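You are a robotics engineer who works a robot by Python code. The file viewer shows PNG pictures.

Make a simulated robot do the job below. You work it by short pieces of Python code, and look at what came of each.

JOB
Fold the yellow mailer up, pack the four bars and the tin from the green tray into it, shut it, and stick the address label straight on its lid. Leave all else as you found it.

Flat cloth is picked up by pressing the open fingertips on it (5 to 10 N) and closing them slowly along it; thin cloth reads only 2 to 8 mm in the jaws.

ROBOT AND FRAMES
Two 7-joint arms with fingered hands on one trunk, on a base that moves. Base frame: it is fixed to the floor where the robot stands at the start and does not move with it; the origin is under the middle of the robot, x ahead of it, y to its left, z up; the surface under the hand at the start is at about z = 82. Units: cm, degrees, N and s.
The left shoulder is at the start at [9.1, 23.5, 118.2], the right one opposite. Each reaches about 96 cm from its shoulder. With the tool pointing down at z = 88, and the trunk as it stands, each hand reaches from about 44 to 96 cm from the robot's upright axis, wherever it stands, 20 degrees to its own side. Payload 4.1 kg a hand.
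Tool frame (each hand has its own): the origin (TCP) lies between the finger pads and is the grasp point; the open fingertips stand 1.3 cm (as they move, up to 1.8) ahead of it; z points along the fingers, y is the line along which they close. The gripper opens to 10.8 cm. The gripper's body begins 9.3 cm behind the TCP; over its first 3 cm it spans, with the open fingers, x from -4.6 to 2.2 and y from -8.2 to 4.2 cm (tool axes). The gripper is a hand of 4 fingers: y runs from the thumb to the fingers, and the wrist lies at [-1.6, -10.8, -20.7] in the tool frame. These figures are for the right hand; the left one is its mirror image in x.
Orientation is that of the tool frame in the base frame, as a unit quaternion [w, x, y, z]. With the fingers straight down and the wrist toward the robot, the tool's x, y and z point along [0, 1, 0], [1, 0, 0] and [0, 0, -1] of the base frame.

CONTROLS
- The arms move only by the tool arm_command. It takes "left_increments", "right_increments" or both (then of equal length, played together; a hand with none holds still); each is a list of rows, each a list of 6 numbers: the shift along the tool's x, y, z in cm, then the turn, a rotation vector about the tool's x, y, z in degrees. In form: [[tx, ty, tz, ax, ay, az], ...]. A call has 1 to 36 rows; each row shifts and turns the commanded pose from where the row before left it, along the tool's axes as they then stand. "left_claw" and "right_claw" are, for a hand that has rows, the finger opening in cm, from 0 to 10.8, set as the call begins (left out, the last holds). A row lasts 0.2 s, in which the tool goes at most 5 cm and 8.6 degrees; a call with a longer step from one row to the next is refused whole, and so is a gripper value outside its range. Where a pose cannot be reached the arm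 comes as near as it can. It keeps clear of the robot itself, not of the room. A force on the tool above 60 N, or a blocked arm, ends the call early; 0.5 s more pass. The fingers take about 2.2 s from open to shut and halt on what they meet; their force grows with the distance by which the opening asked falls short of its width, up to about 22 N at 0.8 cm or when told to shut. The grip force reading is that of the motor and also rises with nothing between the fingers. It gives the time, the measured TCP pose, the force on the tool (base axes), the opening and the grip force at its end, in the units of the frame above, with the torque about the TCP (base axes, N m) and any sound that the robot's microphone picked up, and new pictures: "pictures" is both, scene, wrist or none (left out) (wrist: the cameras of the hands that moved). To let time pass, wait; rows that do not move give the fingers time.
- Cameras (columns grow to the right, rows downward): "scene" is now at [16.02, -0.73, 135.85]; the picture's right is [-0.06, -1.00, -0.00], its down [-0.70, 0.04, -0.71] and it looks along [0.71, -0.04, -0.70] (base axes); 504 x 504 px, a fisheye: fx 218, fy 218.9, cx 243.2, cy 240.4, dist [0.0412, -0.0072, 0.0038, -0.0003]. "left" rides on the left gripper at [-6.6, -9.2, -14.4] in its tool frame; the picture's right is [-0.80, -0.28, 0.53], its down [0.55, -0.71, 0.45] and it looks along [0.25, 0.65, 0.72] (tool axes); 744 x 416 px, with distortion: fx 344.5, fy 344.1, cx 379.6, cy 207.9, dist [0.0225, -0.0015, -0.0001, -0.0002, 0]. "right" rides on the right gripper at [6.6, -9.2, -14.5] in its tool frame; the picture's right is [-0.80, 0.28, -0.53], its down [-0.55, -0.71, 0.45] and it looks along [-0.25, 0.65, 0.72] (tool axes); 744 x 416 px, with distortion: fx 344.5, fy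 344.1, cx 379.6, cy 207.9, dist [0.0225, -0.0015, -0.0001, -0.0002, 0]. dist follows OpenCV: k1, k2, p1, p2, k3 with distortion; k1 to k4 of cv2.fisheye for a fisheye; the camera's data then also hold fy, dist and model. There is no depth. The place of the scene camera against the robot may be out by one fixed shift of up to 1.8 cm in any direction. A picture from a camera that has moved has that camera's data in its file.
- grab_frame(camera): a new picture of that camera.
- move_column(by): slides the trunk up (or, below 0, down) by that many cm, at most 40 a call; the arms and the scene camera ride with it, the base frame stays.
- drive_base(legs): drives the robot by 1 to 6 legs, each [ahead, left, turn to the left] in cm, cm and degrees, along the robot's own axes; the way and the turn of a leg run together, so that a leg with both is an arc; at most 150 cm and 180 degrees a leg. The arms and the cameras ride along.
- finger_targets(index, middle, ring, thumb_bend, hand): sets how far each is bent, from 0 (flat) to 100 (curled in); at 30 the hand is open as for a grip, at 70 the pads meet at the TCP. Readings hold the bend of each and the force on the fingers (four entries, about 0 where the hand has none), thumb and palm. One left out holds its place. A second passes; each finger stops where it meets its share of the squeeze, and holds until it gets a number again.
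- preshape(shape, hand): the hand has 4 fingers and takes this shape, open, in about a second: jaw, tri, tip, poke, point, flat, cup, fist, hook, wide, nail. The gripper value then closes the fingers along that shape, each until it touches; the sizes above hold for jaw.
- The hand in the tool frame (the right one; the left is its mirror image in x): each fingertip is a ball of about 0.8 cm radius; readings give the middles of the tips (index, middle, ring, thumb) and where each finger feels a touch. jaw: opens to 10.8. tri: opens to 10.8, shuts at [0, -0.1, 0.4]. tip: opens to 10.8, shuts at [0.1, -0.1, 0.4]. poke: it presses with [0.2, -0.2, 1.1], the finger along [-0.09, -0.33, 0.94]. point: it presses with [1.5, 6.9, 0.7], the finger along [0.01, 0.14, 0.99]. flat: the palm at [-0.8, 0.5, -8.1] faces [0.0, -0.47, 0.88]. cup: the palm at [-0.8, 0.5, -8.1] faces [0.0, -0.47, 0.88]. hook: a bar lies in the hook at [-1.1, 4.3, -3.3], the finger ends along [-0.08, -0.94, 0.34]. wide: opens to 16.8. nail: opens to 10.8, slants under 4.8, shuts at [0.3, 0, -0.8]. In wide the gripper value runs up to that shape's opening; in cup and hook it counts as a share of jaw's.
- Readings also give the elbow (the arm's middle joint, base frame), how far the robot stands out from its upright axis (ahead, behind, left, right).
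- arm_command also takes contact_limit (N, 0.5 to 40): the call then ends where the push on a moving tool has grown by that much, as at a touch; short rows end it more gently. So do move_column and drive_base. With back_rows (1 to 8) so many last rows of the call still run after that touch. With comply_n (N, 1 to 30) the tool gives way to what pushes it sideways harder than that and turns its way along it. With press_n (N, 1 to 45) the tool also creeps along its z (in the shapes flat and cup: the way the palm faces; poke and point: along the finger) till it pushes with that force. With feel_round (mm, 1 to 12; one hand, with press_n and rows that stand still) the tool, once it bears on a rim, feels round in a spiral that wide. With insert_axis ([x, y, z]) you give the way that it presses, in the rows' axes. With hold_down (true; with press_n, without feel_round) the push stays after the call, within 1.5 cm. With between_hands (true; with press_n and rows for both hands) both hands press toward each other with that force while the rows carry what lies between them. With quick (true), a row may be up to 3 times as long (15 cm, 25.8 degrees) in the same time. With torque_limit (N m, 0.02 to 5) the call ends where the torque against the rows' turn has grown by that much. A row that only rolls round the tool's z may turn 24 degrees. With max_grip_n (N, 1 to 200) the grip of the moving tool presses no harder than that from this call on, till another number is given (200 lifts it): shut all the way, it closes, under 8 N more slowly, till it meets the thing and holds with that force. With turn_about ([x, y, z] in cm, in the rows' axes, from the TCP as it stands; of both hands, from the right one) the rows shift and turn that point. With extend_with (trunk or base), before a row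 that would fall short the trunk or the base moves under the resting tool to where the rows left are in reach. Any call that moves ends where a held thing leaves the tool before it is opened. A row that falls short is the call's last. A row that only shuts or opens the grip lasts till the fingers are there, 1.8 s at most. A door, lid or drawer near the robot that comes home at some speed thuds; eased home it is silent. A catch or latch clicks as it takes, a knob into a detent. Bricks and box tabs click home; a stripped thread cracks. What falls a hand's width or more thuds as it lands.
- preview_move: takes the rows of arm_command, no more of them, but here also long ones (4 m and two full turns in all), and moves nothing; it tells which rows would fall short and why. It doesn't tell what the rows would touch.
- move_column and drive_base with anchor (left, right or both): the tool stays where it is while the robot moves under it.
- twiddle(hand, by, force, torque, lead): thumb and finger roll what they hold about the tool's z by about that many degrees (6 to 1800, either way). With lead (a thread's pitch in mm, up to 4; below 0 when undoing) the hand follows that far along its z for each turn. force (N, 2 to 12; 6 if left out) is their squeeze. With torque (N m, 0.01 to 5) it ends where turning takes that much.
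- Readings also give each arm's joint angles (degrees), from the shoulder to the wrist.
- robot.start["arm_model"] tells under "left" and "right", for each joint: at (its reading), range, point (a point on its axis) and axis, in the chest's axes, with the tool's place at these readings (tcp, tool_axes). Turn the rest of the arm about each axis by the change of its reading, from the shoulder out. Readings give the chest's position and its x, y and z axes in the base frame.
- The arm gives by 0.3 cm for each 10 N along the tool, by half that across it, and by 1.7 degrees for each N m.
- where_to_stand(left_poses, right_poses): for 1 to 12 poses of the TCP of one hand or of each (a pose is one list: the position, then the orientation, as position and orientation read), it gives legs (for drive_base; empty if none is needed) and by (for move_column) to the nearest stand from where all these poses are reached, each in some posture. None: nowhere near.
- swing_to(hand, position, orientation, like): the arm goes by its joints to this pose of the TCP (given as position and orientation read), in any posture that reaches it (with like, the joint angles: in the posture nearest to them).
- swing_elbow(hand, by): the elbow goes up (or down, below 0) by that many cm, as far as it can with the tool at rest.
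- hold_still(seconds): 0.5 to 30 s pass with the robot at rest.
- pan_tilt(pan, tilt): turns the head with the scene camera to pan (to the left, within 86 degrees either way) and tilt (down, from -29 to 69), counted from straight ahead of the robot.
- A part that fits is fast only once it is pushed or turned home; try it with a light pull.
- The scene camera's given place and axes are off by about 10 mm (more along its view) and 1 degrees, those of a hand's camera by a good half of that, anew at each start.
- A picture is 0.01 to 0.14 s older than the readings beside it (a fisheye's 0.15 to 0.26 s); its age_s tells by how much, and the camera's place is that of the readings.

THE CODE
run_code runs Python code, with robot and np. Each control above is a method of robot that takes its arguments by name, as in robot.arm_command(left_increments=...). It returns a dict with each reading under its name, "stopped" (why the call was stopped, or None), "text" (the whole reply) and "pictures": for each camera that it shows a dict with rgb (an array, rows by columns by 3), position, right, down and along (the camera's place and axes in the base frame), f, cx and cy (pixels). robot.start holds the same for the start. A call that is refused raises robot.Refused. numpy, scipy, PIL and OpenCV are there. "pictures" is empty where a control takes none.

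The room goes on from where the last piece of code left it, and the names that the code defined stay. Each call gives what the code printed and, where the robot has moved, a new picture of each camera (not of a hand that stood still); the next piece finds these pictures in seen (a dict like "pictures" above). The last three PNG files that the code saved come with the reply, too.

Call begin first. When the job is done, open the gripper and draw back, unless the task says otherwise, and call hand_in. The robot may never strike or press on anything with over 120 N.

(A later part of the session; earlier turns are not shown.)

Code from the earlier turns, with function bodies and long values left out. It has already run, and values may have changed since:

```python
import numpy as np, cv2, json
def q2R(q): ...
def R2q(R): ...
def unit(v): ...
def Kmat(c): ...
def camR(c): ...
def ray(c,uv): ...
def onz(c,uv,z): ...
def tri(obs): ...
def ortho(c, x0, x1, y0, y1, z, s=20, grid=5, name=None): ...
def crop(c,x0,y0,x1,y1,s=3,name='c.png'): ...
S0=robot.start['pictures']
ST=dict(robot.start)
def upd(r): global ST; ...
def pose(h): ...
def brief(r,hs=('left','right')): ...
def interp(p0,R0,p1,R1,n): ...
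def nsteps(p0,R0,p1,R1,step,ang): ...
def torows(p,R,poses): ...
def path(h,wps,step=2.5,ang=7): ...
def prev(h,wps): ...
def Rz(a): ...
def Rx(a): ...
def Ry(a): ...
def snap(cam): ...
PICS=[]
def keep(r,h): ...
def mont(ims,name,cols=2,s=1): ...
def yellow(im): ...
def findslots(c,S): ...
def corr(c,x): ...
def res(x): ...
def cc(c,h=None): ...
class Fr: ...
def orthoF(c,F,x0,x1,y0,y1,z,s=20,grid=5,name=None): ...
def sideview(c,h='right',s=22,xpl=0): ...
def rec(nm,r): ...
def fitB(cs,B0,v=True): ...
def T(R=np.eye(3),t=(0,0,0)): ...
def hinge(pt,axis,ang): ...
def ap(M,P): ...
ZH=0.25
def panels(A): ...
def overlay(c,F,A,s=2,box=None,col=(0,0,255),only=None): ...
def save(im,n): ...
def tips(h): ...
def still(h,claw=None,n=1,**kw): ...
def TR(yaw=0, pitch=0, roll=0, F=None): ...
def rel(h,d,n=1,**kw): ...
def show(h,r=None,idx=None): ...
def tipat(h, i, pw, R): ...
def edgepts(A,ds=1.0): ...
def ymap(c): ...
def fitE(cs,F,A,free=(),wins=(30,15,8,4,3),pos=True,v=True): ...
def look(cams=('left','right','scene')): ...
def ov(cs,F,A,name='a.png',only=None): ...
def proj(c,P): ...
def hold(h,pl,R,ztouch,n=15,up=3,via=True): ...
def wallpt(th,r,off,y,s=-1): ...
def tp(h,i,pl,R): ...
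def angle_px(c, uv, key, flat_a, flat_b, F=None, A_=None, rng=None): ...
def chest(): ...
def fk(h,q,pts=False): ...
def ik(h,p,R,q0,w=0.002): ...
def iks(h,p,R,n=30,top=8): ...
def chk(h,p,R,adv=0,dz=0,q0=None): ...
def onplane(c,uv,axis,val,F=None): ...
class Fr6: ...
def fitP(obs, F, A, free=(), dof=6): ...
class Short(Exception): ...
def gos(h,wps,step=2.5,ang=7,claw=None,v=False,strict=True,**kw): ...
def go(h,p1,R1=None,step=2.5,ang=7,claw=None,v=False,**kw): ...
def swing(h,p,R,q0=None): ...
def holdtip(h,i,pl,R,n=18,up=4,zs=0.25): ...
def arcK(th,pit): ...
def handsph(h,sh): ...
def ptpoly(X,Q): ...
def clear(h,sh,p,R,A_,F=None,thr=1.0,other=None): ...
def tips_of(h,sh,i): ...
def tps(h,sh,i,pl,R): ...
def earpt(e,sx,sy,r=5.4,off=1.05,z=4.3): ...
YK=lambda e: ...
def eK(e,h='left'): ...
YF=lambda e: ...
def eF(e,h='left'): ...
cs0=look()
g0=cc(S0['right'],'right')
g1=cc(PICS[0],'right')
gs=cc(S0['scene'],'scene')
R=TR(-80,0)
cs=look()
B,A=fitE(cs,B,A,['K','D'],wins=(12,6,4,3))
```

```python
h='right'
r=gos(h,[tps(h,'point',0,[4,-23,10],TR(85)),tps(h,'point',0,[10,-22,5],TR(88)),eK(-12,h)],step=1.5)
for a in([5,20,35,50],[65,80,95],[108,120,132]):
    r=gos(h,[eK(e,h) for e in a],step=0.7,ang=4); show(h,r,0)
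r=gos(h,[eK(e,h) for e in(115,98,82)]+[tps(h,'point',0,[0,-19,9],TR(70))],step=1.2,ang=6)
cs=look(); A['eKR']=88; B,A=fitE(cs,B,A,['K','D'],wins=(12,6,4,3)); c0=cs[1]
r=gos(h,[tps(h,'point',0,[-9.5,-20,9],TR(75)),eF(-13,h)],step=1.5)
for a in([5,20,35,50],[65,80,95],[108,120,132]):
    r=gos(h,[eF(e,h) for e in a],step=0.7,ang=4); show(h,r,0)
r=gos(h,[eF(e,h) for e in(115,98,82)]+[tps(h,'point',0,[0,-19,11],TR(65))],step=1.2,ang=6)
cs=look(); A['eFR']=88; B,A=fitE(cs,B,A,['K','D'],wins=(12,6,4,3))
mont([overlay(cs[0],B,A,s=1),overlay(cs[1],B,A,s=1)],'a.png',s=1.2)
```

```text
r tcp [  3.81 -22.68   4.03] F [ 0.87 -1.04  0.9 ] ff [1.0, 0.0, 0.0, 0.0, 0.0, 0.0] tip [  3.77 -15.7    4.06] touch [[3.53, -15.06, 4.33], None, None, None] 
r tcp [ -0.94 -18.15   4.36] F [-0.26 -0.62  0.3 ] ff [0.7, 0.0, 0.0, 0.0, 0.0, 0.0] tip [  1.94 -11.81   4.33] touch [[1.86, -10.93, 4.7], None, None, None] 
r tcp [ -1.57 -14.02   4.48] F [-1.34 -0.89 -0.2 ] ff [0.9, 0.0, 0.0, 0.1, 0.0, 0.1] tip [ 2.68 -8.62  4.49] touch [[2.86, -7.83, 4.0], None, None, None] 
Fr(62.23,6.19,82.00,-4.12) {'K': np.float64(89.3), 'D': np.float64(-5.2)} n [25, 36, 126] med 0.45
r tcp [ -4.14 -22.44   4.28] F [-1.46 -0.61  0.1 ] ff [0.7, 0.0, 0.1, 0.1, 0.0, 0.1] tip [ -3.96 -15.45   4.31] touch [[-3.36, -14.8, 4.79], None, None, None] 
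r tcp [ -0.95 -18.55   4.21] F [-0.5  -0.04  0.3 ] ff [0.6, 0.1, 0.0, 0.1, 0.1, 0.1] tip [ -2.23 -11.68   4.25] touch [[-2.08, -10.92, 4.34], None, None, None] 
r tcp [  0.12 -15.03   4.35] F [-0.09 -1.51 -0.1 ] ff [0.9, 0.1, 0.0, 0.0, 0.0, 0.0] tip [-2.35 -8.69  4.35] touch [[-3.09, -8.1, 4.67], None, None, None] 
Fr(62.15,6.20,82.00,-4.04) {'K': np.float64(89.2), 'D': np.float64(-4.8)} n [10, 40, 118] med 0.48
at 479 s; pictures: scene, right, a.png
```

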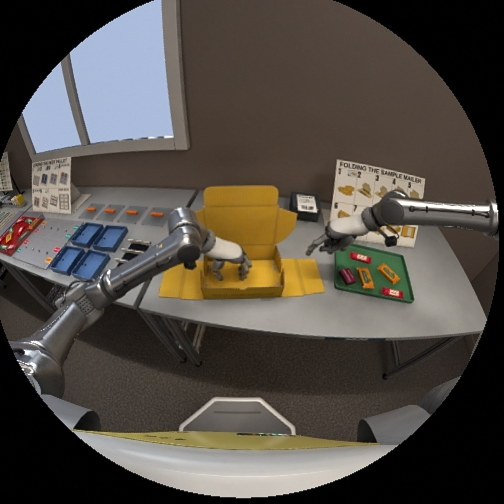

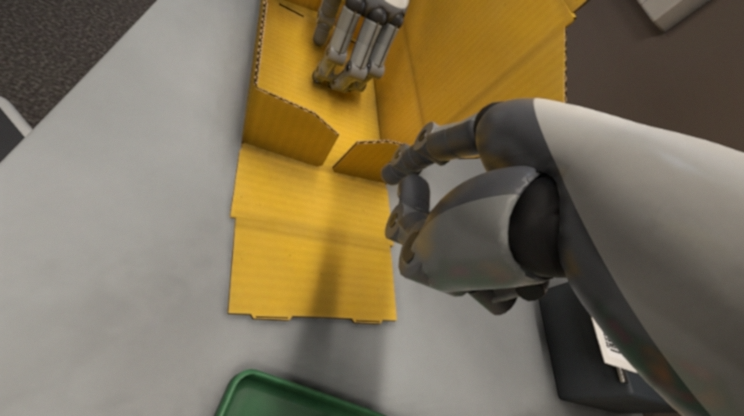

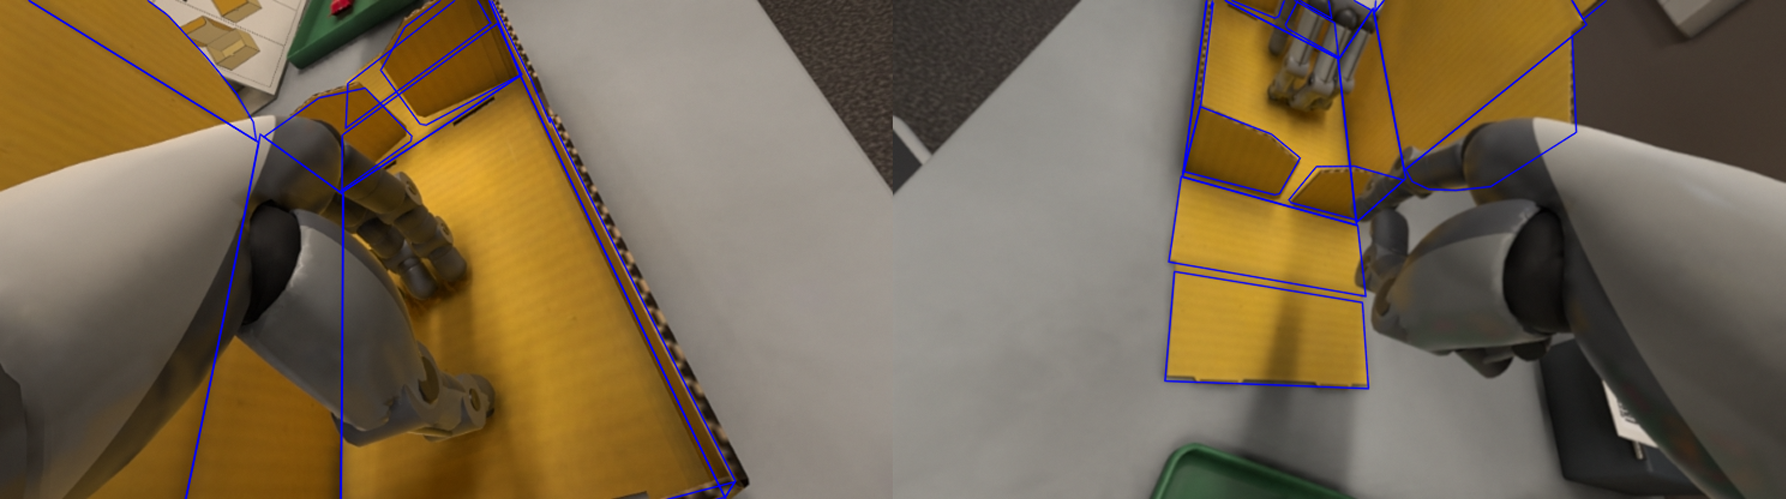

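```python
print('tray rim',onplane(cs[1],[(243,371),(300,386),(375,412)],2,2.0))
print('edge',onplane(cs[1],[(230,313),(320,317),(396,320)],2,0.25))
h='right'
def nthumb(h):
    upd(robot.preshape(shape='nail',hand=h)); still(h,3.5,2); upd(robot.finger_targets(index=100,hand=h)); still(h,n=3); print(ST[h+'_fingertips'])
r=go(h,B.w([1,-25,9]),TR(90,10))
nthumb(h)
R=TR(90,10,5)
P=tp(h,3,[1,-27.6,0.9],R); print(clear(h,'nthumb',*P,A),chk(h,*P))
```

```text
tray rim [[ -5.85 -29.25   2.  ]
 [ -2.31 -30.24   2.  ]
 [  3.06 -32.08   2.  ]]
edge [[ -6.66 -25.53   0.25]
 [ -0.2  -25.54   0.25]
 [  6.89 -25.51   0.25]]
[[0.55, -1.63, -5.04], [-1.01, -0.48, -4.95], [-2.74, -0.78, -5.94], [-0.07, -2.5, -0.88]]
table:t3 0.1 e=0.0 m=23 q=[ 68  67 -83  90 141 -55 -80] elbow=[ 35 -42 117] wrist=[ 64 -33 101]
at 485 s; pictures: scene, right
```

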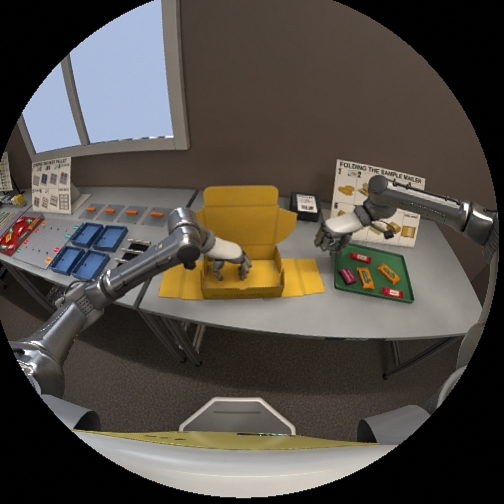

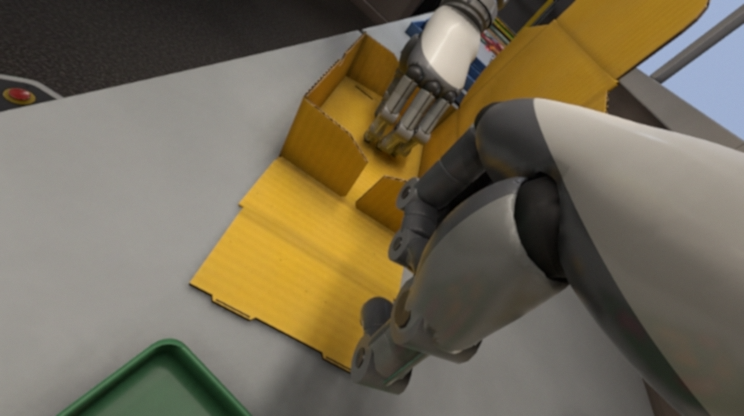

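```python
def Fb(h): return np.array(ST[h+'_wrist_force'])@B.R
def nail_in(h,start,dirv,R,fmax=3.5,nmax=7):
    dirv=np.array(dirv,float)
    gos(h,[tp(h,3,[*start,5],R),tp(h,3,[*start,1.8],R)],step=1.5)
    go(h,tp(h,3,[*start,0.3],R)[0],R,step=0.2,contact_limit=2)
    r=still(h,n=2,press_n=2.5);show(h,r,3)
    for i in range(nmax):
        r=rel(h,dirv*0.28,2); show(h,r,3)
        if ST[h+'_finger forces'][4]>5 and -Fb(h)@dirv>fmax-1 or -Fb(h)@dirv>fmax+1.5: break
R=TR(90,10,5)
nail_in(h,(0.8,-27.2),(0,1,0),R)
for i in range(5):
    r=rel(h,[0,0.05,0.25],2); show(h,r,3)
```

```text
r tcp [  0.57 -24.43   0.36] F [ 0.36 -0.78  3.4 ] ff [0.0, 0.1, 0.0, 0.0, 3.0, 0.0] tip [  0.76 -27.19   0.75] touch [None, None, None, [0.16, -26.69, -0.14]] 
r tcp [  0.59 -24.42   0.33] F [ 0.94 -0.54  2.2 ] ff [0.0, 0.0, 0.1, 0.0, 2.5, 0.0] tip [  0.78 -27.18   0.72] touch [None, None, None, [0.23, -26.69, -0.13]] 
r tcp [  0.59 -24.07   0.29] F [-0.01 -1.3   3.2 ] ff [0.0, 0.0, 0.0, 0.0, 2.5, 0.1] tip [  0.78 -26.83   0.68] touch [None, None, None, [0.17, -26.36, -0.15]] 
r tcp [  0.59 -23.55   0.55] F [-0.38 -0.23  2.3 ] ff [0.1, 0.1, 0.1, 0.1, 2.3, 0.1] tip [  0.78 -26.31   0.94] touch [None, None, None, [0.22, -25.87, 0.06]] 
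r tcp [  0.67 -23.54   0.35] F [-0.57 -1.84  3.8 ] ff [0.0, 0.0, 0.1, 0.0, 3.9, 0.0] tip [  0.85 -26.3    0.74] touch [None, None, None, [0.41, -25.83, -0.0]] 
r tcp [  0.47 -23.3    0.41] F [-2.86 -4.91  4.4 ] ff [0.0, 0.0, 0.0, 0.1, 8.4, 0.1] tip [  0.63 -26.07   0.78] touch [None, None, None, [0.48, -25.57, 0.03]] 
r tcp [  0.58 -23.14   0.63] F [-0.47 -4.74  1.9 ] ff [0.0, 0.0, 0.0, 0.1, 5.7, 0.1] tip [  0.75 -25.95   0.9 ] touch [None, None, None, [0.78, -25.54, 0.19]] 
r tcp [  0.6  -23.12   0.76] F [-1.95 -3.65 -0.2 ] ff [0.1, 0.0, 0.0, 0.0, 4.1, 0.1] tip [  0.77 -25.93   1.03] touch [None, None, None, [1.1, -25.5, 0.33]] 
r tcp [  0.64 -23.13   1.08] F [ 0.94 -4.75 -0.3 ] ff [0.0, 0.1, 0.1, 0.0, 5.0, 0.0] tip [  0.82 -26.1    1.36] touch [None, None, None, [1.13, -25.61, 0.55]] 
r tcp [  0.5  -23.09   1.32] F [-0.78 -4.57  0.2 ] ff [0.0, 0.1, 0.0, 0.1, 4.8, 0.0] tip [  0.68 -26.06   1.6 ] touch [None, None, None, [1.1, -25.53, 0.73]] 
r tcp [  0.59 -23.12   1.67] F [ 1.86 -4.98  0.4 ] ff [0.0, 0.0, 0.0, 0.0, 4.9, 0.1] tip [  0.77 -26.09   1.95] touch [None, None, None, [1.14, -25.61, 1.04]]
at 496 s; pictures: scene, right
```

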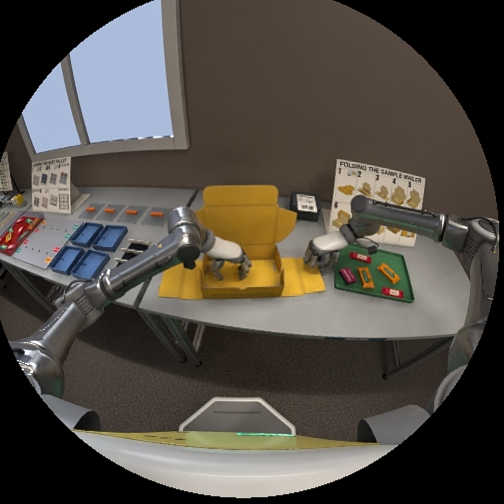

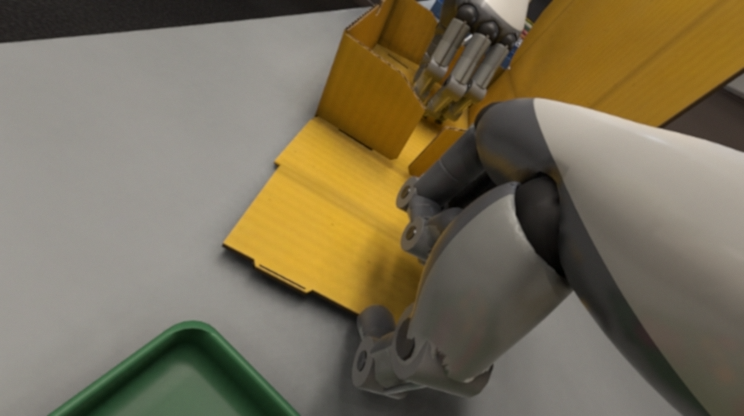

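```python
def nail_lift(h,sy,zend,f0=4.2):
    for i in range(30):
        t=B.l(tips(h))[3]; y=abs(t[1])-0.55-11.6; z=t[2]-0.85
        if z>zend: break
        f=ST[h+'_finger forces'][4]
        if f<0.3: print('lost'); break
        u=unit([y,z]); d=0.6*np.array([-u[1],u[0]])-u*(0.03+0.12*z/8+np.clip((f0-f)*0.09,-0.15,0.25))
        r=rel(h,[0,sy*d[0],d[1]],2)
        if i%2: show(h,r,3)
nail_lift('right',-1,8.5)
```

```text
r tcp [  0.63 -22.88   2.78] F [ 0.4  -5.69  0.6 ] ff [0.0, 0.1, 0.0, 0.1, 5.5, 0.0] tip [  0.82 -25.85   3.06] touch [None, None, None, [1.31, -25.3, 2.1]] 
r tcp [  0.62 -22.49   4.05] F [ 0.22 -5.9  -0.1 ] ff [0.0, 0.0, 0.0, 0.0, 5.3, 0.0] tip [  0.81 -25.46   4.33] touch [None, None, None, [1.26, -24.95, 3.34]] 
r tcp [  0.62 -22.19   5.08] F [-0.8  -4.27  0.5 ] ff [0.0, 0.0, 0.0, 0.0, 4.0, 0.0] tip [  0.78 -25.12   5.35] touch [None, None, None, [1.32, -24.57, 4.55]] 
r tcp [  0.71 -21.32   6.15] F [ 0.03 -0.4   0.2 ] ff [0.0, 0.0, 0.0, 0.1, 0.0, 0.0] tip [  0.91 -24.     6.6 ] touch None 
lost
at 502 s; pictures: scene, right
```

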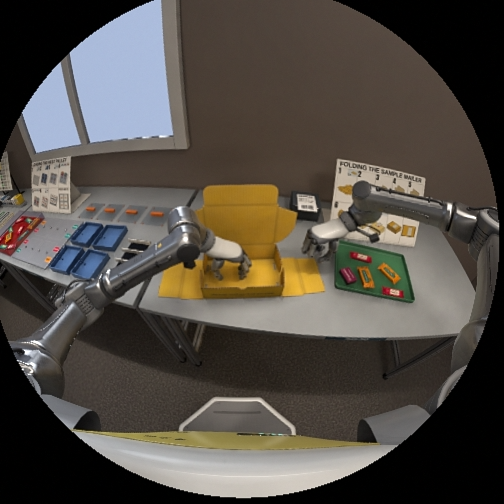

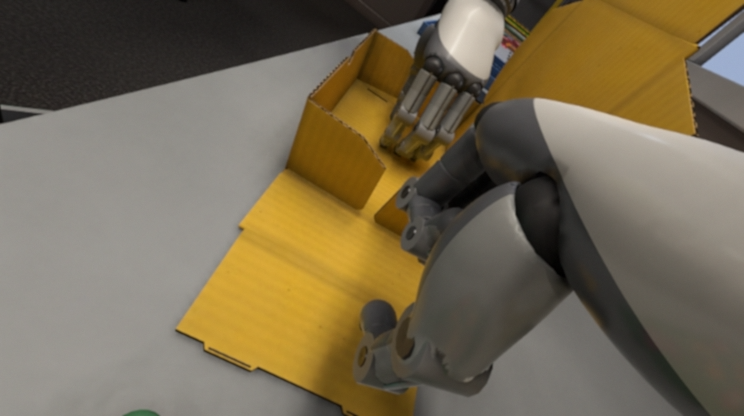

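```python
r=go(h,pose(h)[0]+B.R@[0,-4,3])
cs=look(); B,A=fitE(cs,B,{**A,'SR':4,'IR':3},['SR','IR'],wins=(12,6,4,3))
print(panels(A)[0]['IR'])
mont([overlay(cs[0],B,A,s=1),overlay(cs[1],B,A,s=1)],'a.png',s=1.2)
```

```text
Fr(62.17,6.35,82.00,-3.90) {'SR': np.float64(1.9), 'IR': np.float64(-2.0)} n [20, 64, 115] med 0.35
[[ -7.15 -19.1    0.49]
 [ -6.85 -25.8    0.48]
 [  6.85 -25.8    0.48]
 [  7.15 -19.1    0.49]]
at 503 s; pictures: scene, right, a.png
```

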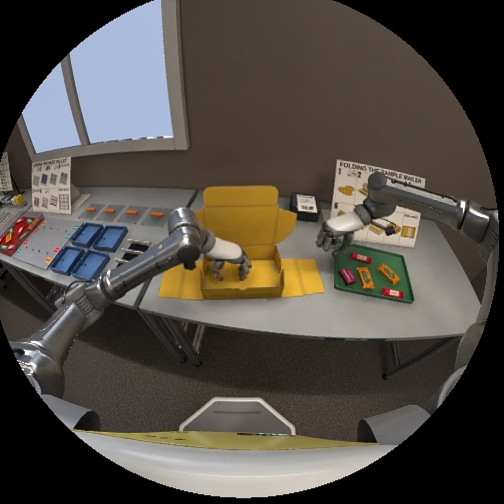

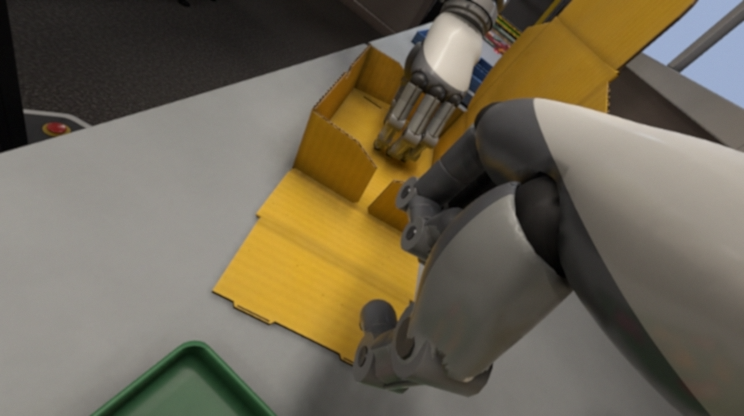

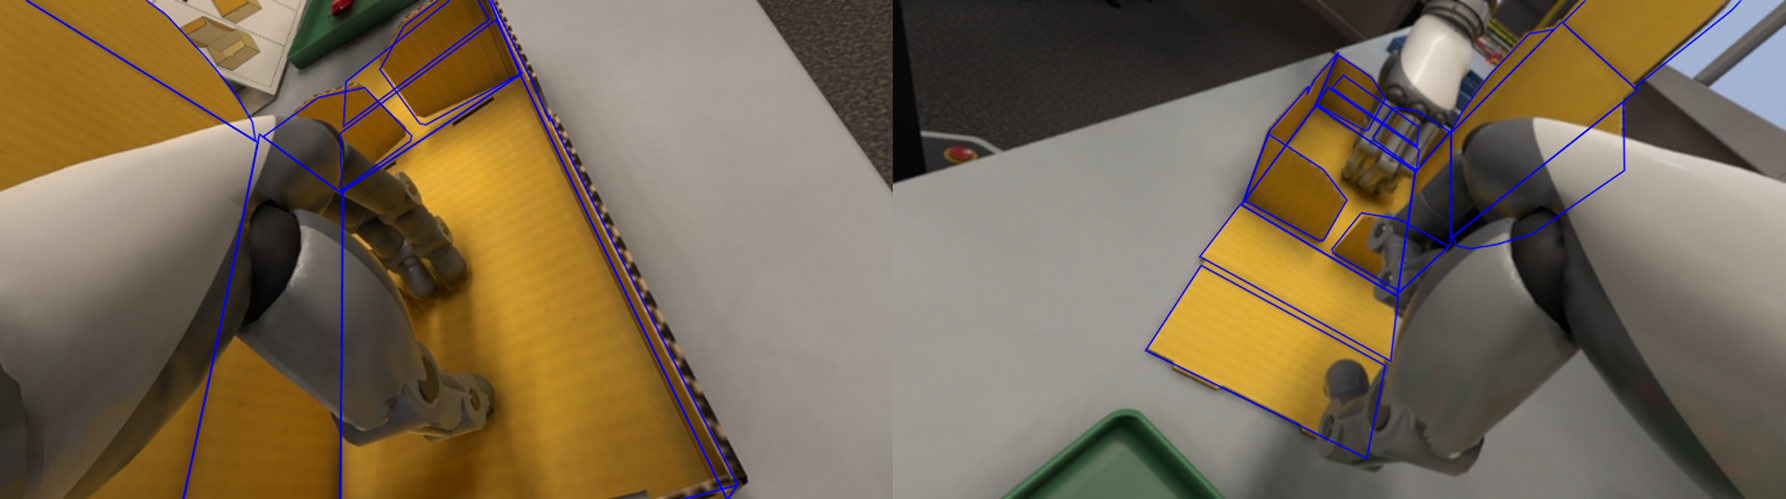

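```python
R=TR(90,12,5)
nail_in(h,(0.8,-27.2),(0,1,0),R,fmax=3.5)
for i in range(4):
    r=rel(h,[0,0.05,0.3],2); show(h,r,3)
c=snap('right'); crop(c,150,150,550,416,3,'a.png')
```

```text
r tcp [  0.58 -24.53   0.54] F [ 0.61 -1.66  3.4 ] ff [0.1, 0.0, 0.1, 0.0, 3.0, 0.0] tip [  0.77 -27.22   0.91] touch [None, None, None, [0.22, -26.93, 0.03]] 
r tcp [  0.4  -24.28   0.38] F [ 0.47 -1.07  2.1 ] ff [0.1, 0.0, 0.0, 0.0, 2.3, 0.1] tip [  0.6  -26.97   0.76] touch [None, None, None, [0.09, -26.64, -0.14]] 
r tcp [  0.54 -24.06   0.47] F [-0.47 -0.43  2.2 ] ff [0.1, 0.1, 0.1, 0.0, 2.0, 0.0] tip [  0.73 -26.75   0.85] touch [None, None, None, [0.22, -26.42, 0.02]] 
r tcp [  0.55 -23.68   0.55] F [ 0.27 -1.08  2.2 ] ff [0.0, 0.1, 0.1, 0.0, 2.4, 0.0] tip [  0.75 -26.36   0.93] touch [None, None, None, [0.22, -26.03, 0.15]] 
r tcp [  0.52 -23.6    0.55] F [-2.34 -3.87  4.2 ] ff [0.0, 0.1, 0.0, 0.0, 5.7, 0.1] tip [  0.71 -26.29   0.93] touch [None, None, None, [0.47, -25.89, 0.09]] 
r tcp [  0.4  -23.37   0.6 ] F [-1.08 -3.28  0.1 ] ff [0.1, 0.1, 0.0, 0.0, 2.3, 0.1] tip [  0.61 -26.22   0.82] touch [None, None, None, [1.02, -25.58, 0.07]] 
r tcp [  0.45 -23.26   0.94] F [ 0.31 -1.58 -0.4 ] ff [0.1, 0.0, 0.1, 0.0, 1.9, 0.0] tip [  0.67 -26.15   1.13] touch [None, None, None, [1.08, -25.61, 0.45]] 
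r tcp [  0.42 -23.28   1.18] F [ 0.62 -3.27  0.1 ] ff [0.0, 0.0, 0.0, 0.1, 3.3, 0.0] tip [  0.63 -26.17   1.37] touch [None, None, None, [0.97, -25.57, 0.51]] 
r tcp [  0.57 -23.2    1.45] F [-0.7  -2.95  0.4 ] ff [0.0, 0.1, 0.0, 0.0, 3.2, 0.0] tip [  0.79 -26.09   1.64] touch [None, None, None, [1.19, -25.53, 0.79]]
at 513 s; pictures: scene, right, a.png
```

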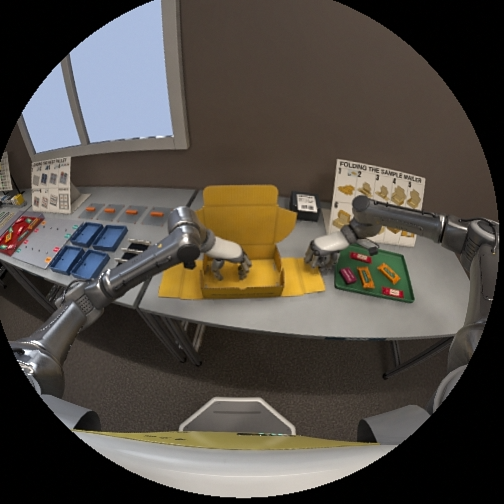

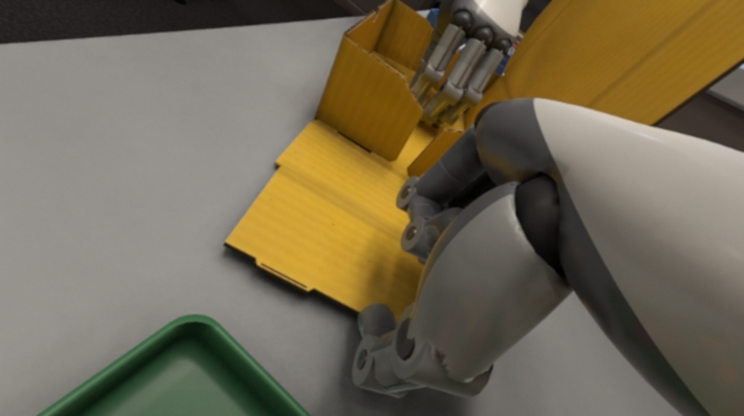

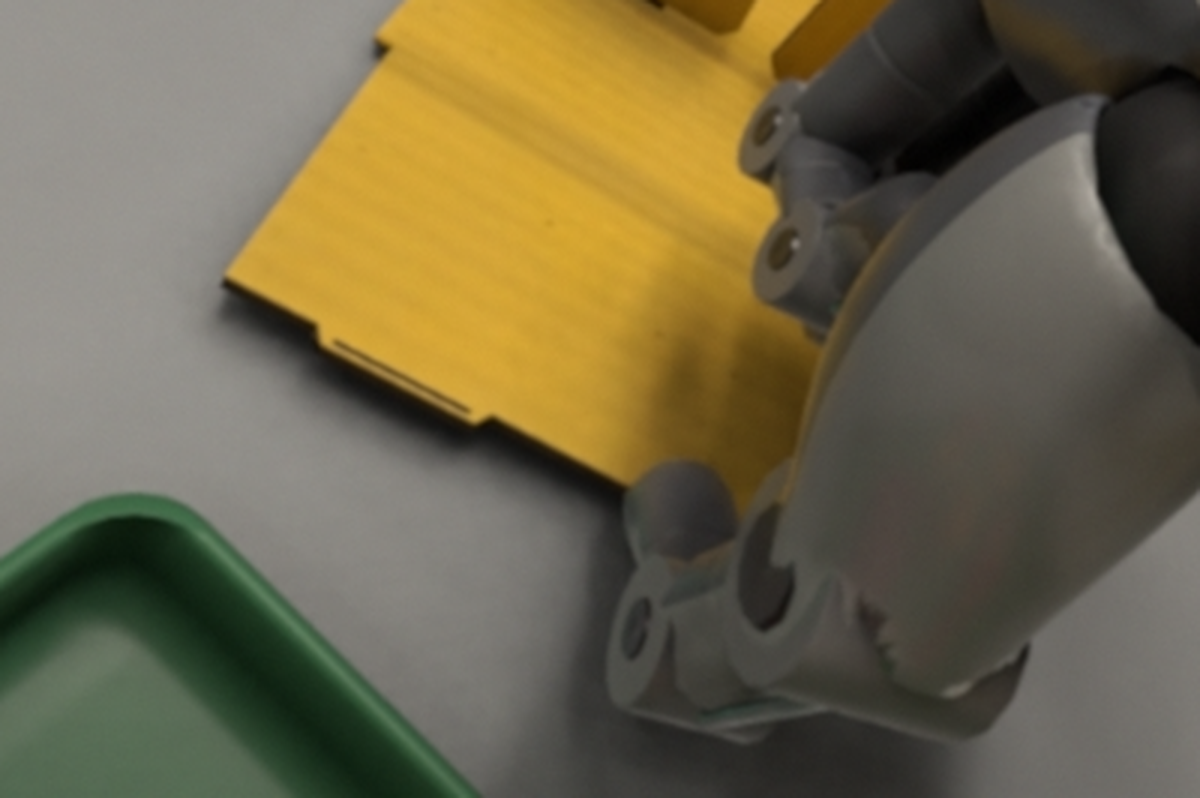

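```python
r=rel(h,[0,-0.3,-0.5],2); r=rel(h,[0,-0.6,0.3],2); r=rel(h,[0,-1,6],4)
r=gos(h,[tp(h,3,[-4,-28.5,6],TR(90,25,5))])
r=go('left',pose('left')[0]+[0,0,1],step=0.25)
r=go('left',B.w([1,2,18]),TR(-80,0))
cs=look(); B,A=fitE(cs,B,{**A,'SR':0,'IR':0},['K','D'],wins=(12,6,4,3))
print(clear('left','jaw5',B.w([4.6,2,18]),TR(-80,0),A))
def tiltpose(a): return (B.w(ap(hinge((7.6,0,0),(0,1,0),a),[4.6,2,18])),TR(-80,0))
def tipto(a):
    p=ap(hinge((7.6,0,0),(0,1,0),a),[8.2,2,17.6])-[3.6,0,-0.4]; return (B.w(p),TR(-80,0))
r=gos('left',[tipto(a) for a in(0,6,12,18,24)],step=0.6); show('left',r)
cs=look(); mont([cs[0],cs[1]],'a.png')
```

```text
Fr(62.09,6.08,82.00,-3.40) {'K': np.float64(86.5), 'D': np.float64(-0.5)} n [46, 54, 132] med 0.68
D:r2 -0.5,r3 -0.4,r1 -0.2 | T:palm -0.8,r1 -0.5,r2 -0.5
l tcp [11.91  2.07 16.27] F [0.28 0.32 0.8 ] ff [0.0, 0.0, 0.1, 0.1, 0.0, 0.0] tip  touch None
at 525 s; pictures: scene, right, left, a.png
```

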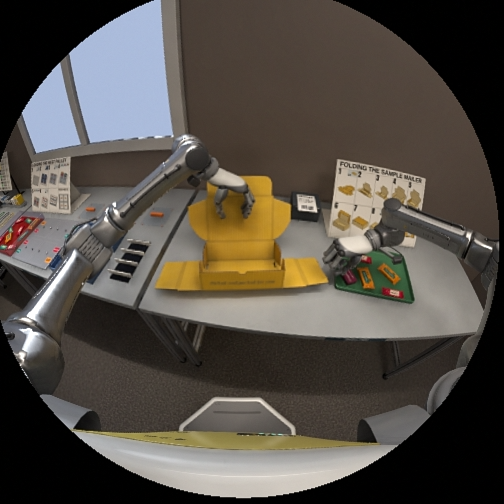

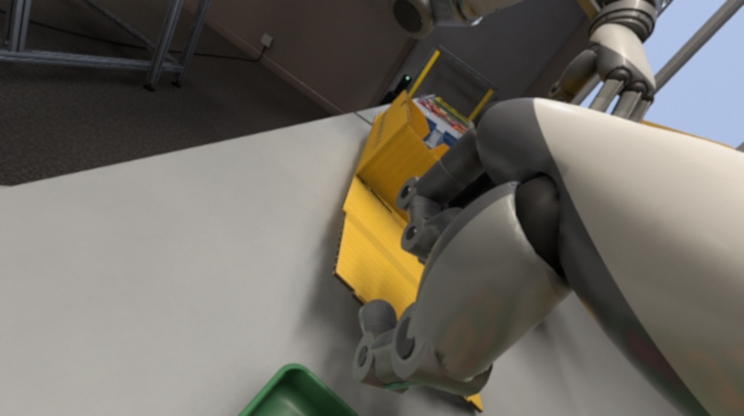

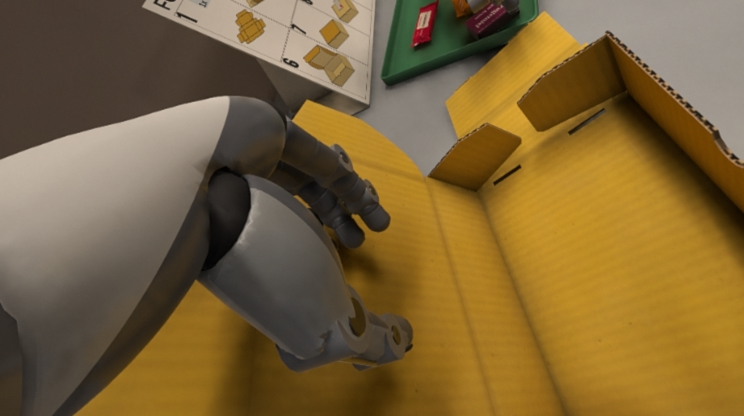

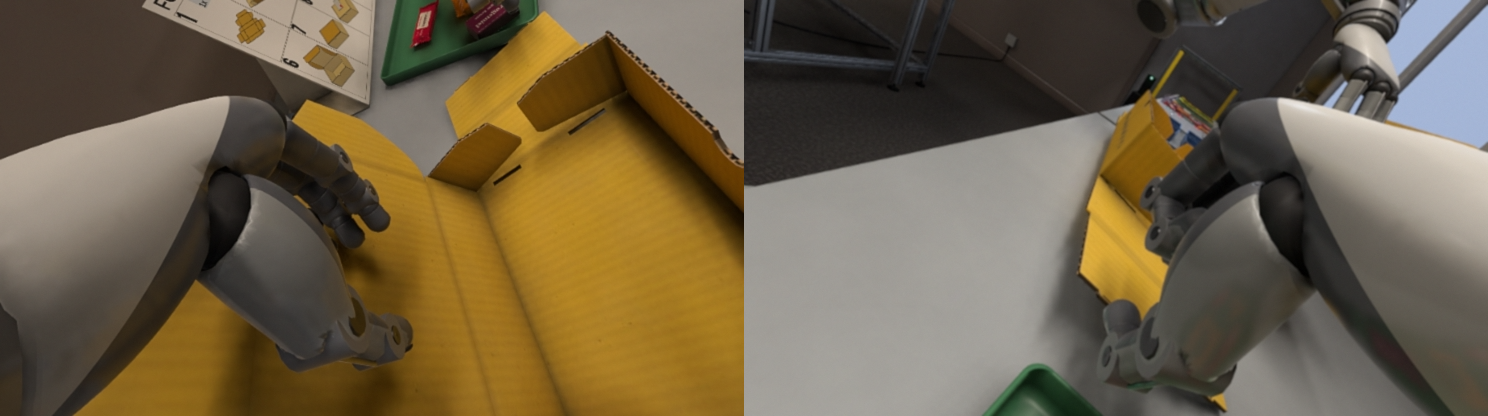

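```python
Pa,e=tri([(cs[1],(335.5,270)),(cs[0],(545,12))]); Pb,e2=tri([(cs[1],(483,409)),(cs[0],(446,101))]); Pa=B.l(Pa);Pb=B.l(Pb); print(Pa,e,Pb,e2)
print('tray',onplane(cs[1],[(295,364),(355,412)],2,2.0))
```

```text
[ -6.06 -25.04   4.83] [array([0.6, 0.4]), array([ 0.4, -0.2])] [  6.87 -25.28   1.02] [array([-0., -0.]), array([0., 0.])]
tray [[ -5.91 -28.91   2.  ]
 [ -2.57 -29.84   2.  ]]
at 525 s; pictures: none, as the robot has not moved
```

```python
R=TR(90,25,5)
r=gos(h,[tp(h,3,p,R) for p in([-3.5,-26.8,5],[-3.5,-26.6,3.6],[-3.5,-26.0,2.7],[-3.5,-25.2,2.4],[-3.5,-23.3,2.4])],step=0.5); show(h,r,3)
r=gos('left',[tipto(a) for a in(18,12,6,0)]+[(B.w([0,3,16]),TR(-80,0))],step=0.8); show(h,r,3)
cs=look(); mont([cs[0],cs[1]],'a.png')
```

```text
r tcp [ -3.64 -20.55   2.74] F [-0.43  0.58  0.  ] ff [0.1, 0.1, 0.0, 0.0, 0.3, 0.1] tip [ -3.48 -23.29   2.43] touch None 
r tcp [ -3.66 -20.56   2.75] F [ 0.45  0.93 -1.7 ] ff [0.0, 0.1, 0.0, 0.1, 0.2, 0.0] tip [ -3.5  -23.3    2.44] touch None
at 533 s; pictures: scene, right, left, a.png
```

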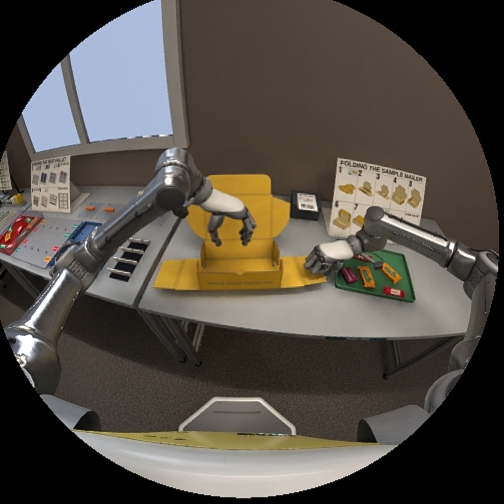

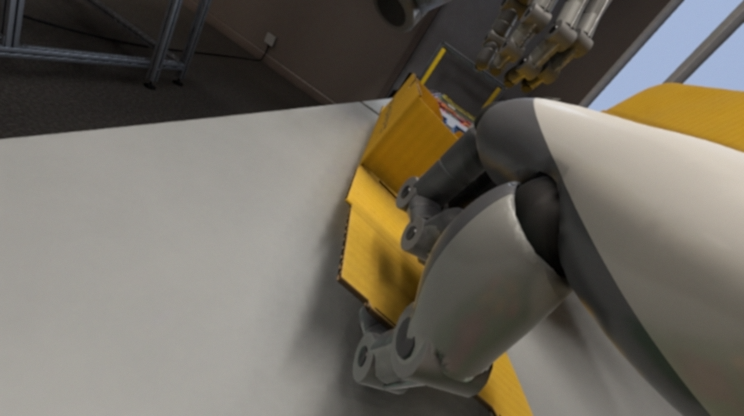

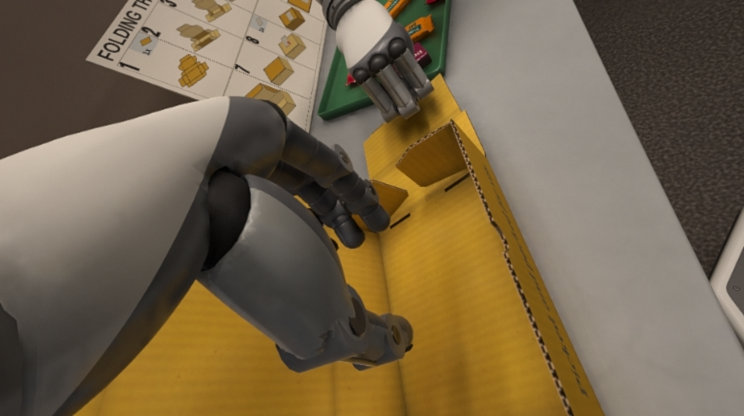

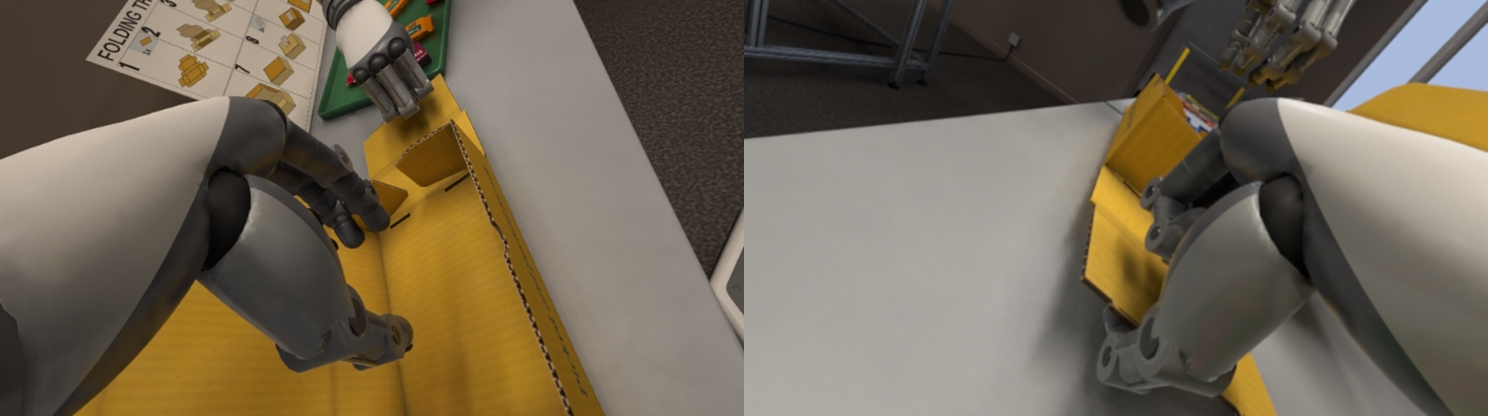

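```python
R=TR(-80,0)
r=go('left',B.w([-1,5,6]),R,claw=3)
r=go('left',B.w([-1,5,0.8]),R,step=0.25,contact_limit=5); show('left',r)
r=still('left',n=4,press_n=18,hold_down=True); show('left',r); show('right',r,3)
cs=look(); B,A=fitE(cs,B,{**A,'SR':10,'IR':12},['K','D','SR','IR'],wins=(20,12,6,4,3)); ov(cs,B,A)
```

```text
l tcp [-0.9   5.17  1.61] F [0.  0.  0.8] ff [0.0, 1.0, 0.1, 0.0, 0.0, 0.0] tip  touch [None, [1.0, 3.52, 0.31], None, None] stopped in row 21 (left hand): the force on the tool changed by as much as was asked; the commanded pose now lies on the row's line, as far along as the tool got
l tcp [-0.89  5.05  1.41] F [-0.68 -0.44 18.1 ] ff [4.4, 2.2, 0.0, 0.1, 11.0, 0.0] tip  touch [[-1.67, 2.67, 0.24], [0.94, 3.29, 0.16], None, [-1.61, 7.24, 0.21]] 
r tcp [ -3.55 -20.68   2.67] F [ 0.19  0.11 -0.2 ] ff [0.0, 0.1, 0.1, 0.1, 0.6, 0.0] tip [ -3.39 -23.42   2.36] touch [None, None, None, [-3.42, -23.21, 3.08]] 
Fr(62.74,6.73,82.00,-3.71) {'K': np.float64(81.0), 'D': np.float64(-3.5), 'SR': np.float64(11.6), 'IR': np.float64(7.3)} n [25, 53, 109] med 0.49
at 541 s; pictures: scene, left, a.png
```

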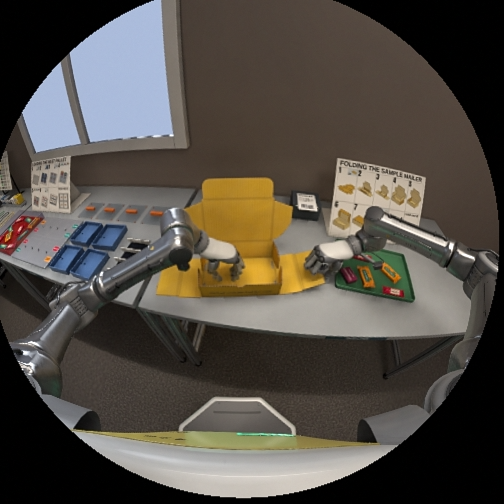

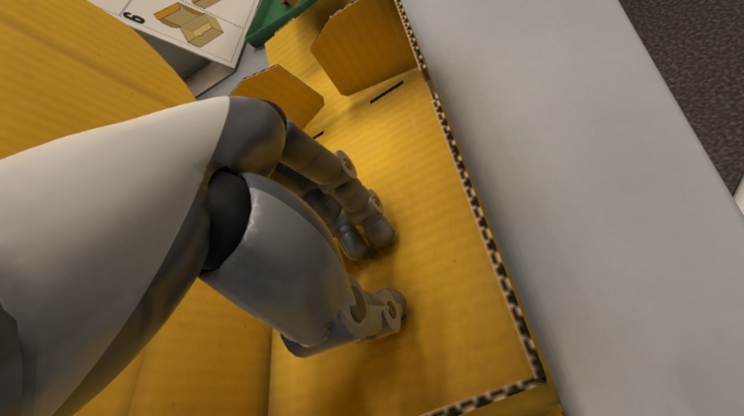

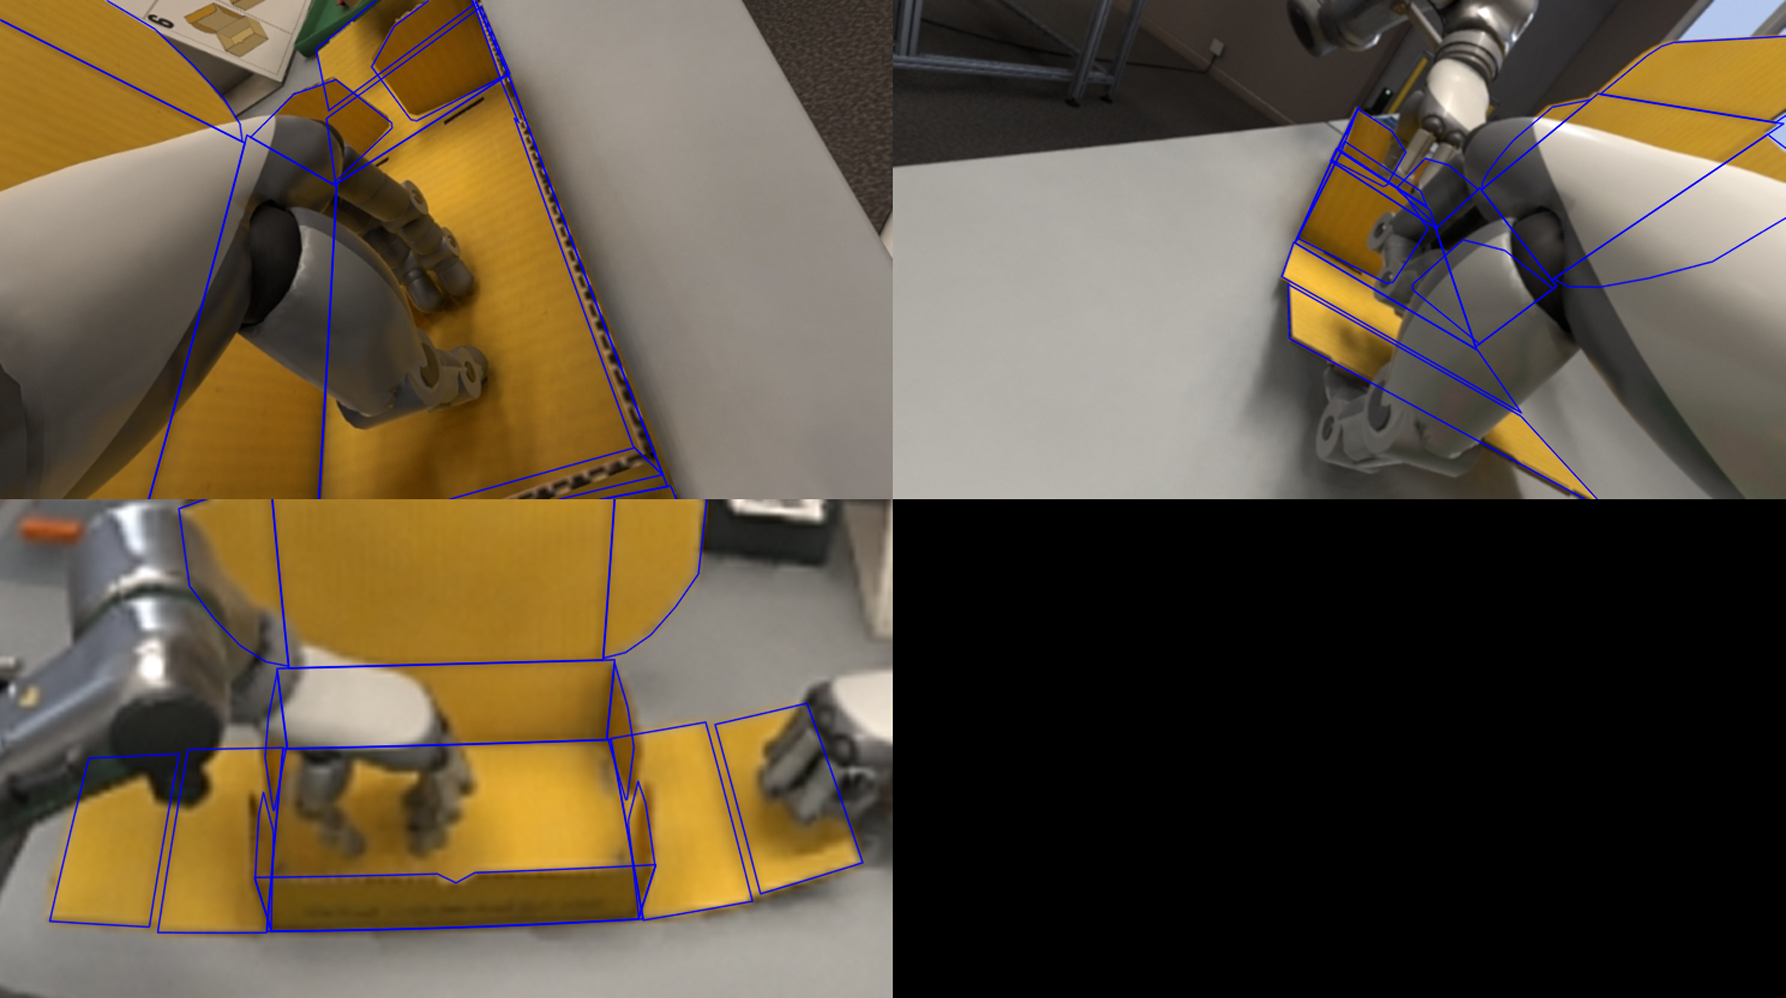

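```python
def sidept(th,ph,r,off,x,sy):
    t=np.radians(th);u=np.radians(th+ph);m=np.radians(th+ph/2)
    y=11.6+6.9*np.cos(t)+0.6*np.cos(m)+r*np.cos(u)+off*np.sin(u); z=ZH+6.9*np.sin(t)+0.6*np.sin(m)+r*np.sin(u)-off*np.cos(u)
    return np.array([x,sy*y,z])
h='right'; show(h,None,3)
def sideup(h,x):
    sy=1 if h=='left' else -1
    for a in([(18,10),(28,15),(38,19)],[(48,21),(58,22),(68,22)],[(78,22),(86,22),(90,26)]):
        r=gos(h,[tp(h,3,sidept(t,p,4.4,1.0,x,sy),TR(-sy*90,25-t/9,-sy*5)) for t,p in a],step=0.7); show(h,r,3)
sideup('right',-3.5)
cs=look(); A.update(SR=88,IR=26,eKR=90,eFR=90); ov(cs,B,A)
```

```text
r tcp [ -4.05 -21.4    2.67] F [ 0.19  0.11 -0.2 ] ff [0.0, 0.1, 0.1, 0.1, 0.6, 0.0] tip [ -3.87 -24.14   2.36] touch None 
r tcp [ -3.79 -17.89   8.14] F [1.18 0.28 0.3 ] ff [0.0, 0.0, 0.0, 0.0, 0.9, 0.1] tip [ -3.62 -20.54   7.98] touch [None, None, None, [-3.62, -20.1, 8.45]] 
r tcp [ -3.68 -12.55  11.92] F [-0.53  0.47 -0.4 ] ff [0.1, 0.0, 0.1, 0.0, 0.7, 0.0] tip [ -3.52 -15.21  11.89] touch [None, None, None, [-3.42, -14.64, 11.91]] 
r tcp [-3.61 -7.91 11.87] F [ 0.68 -2.76 -0.5 ] ff [0.1, 0.0, 0.0, 0.0, 1.9, 0.1] tip [ -3.45 -10.57  11.98] touch [None, None, None, [-3.11, -10.12, 11.09]]
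at 548 s; pictures: scene, right, a.png
```

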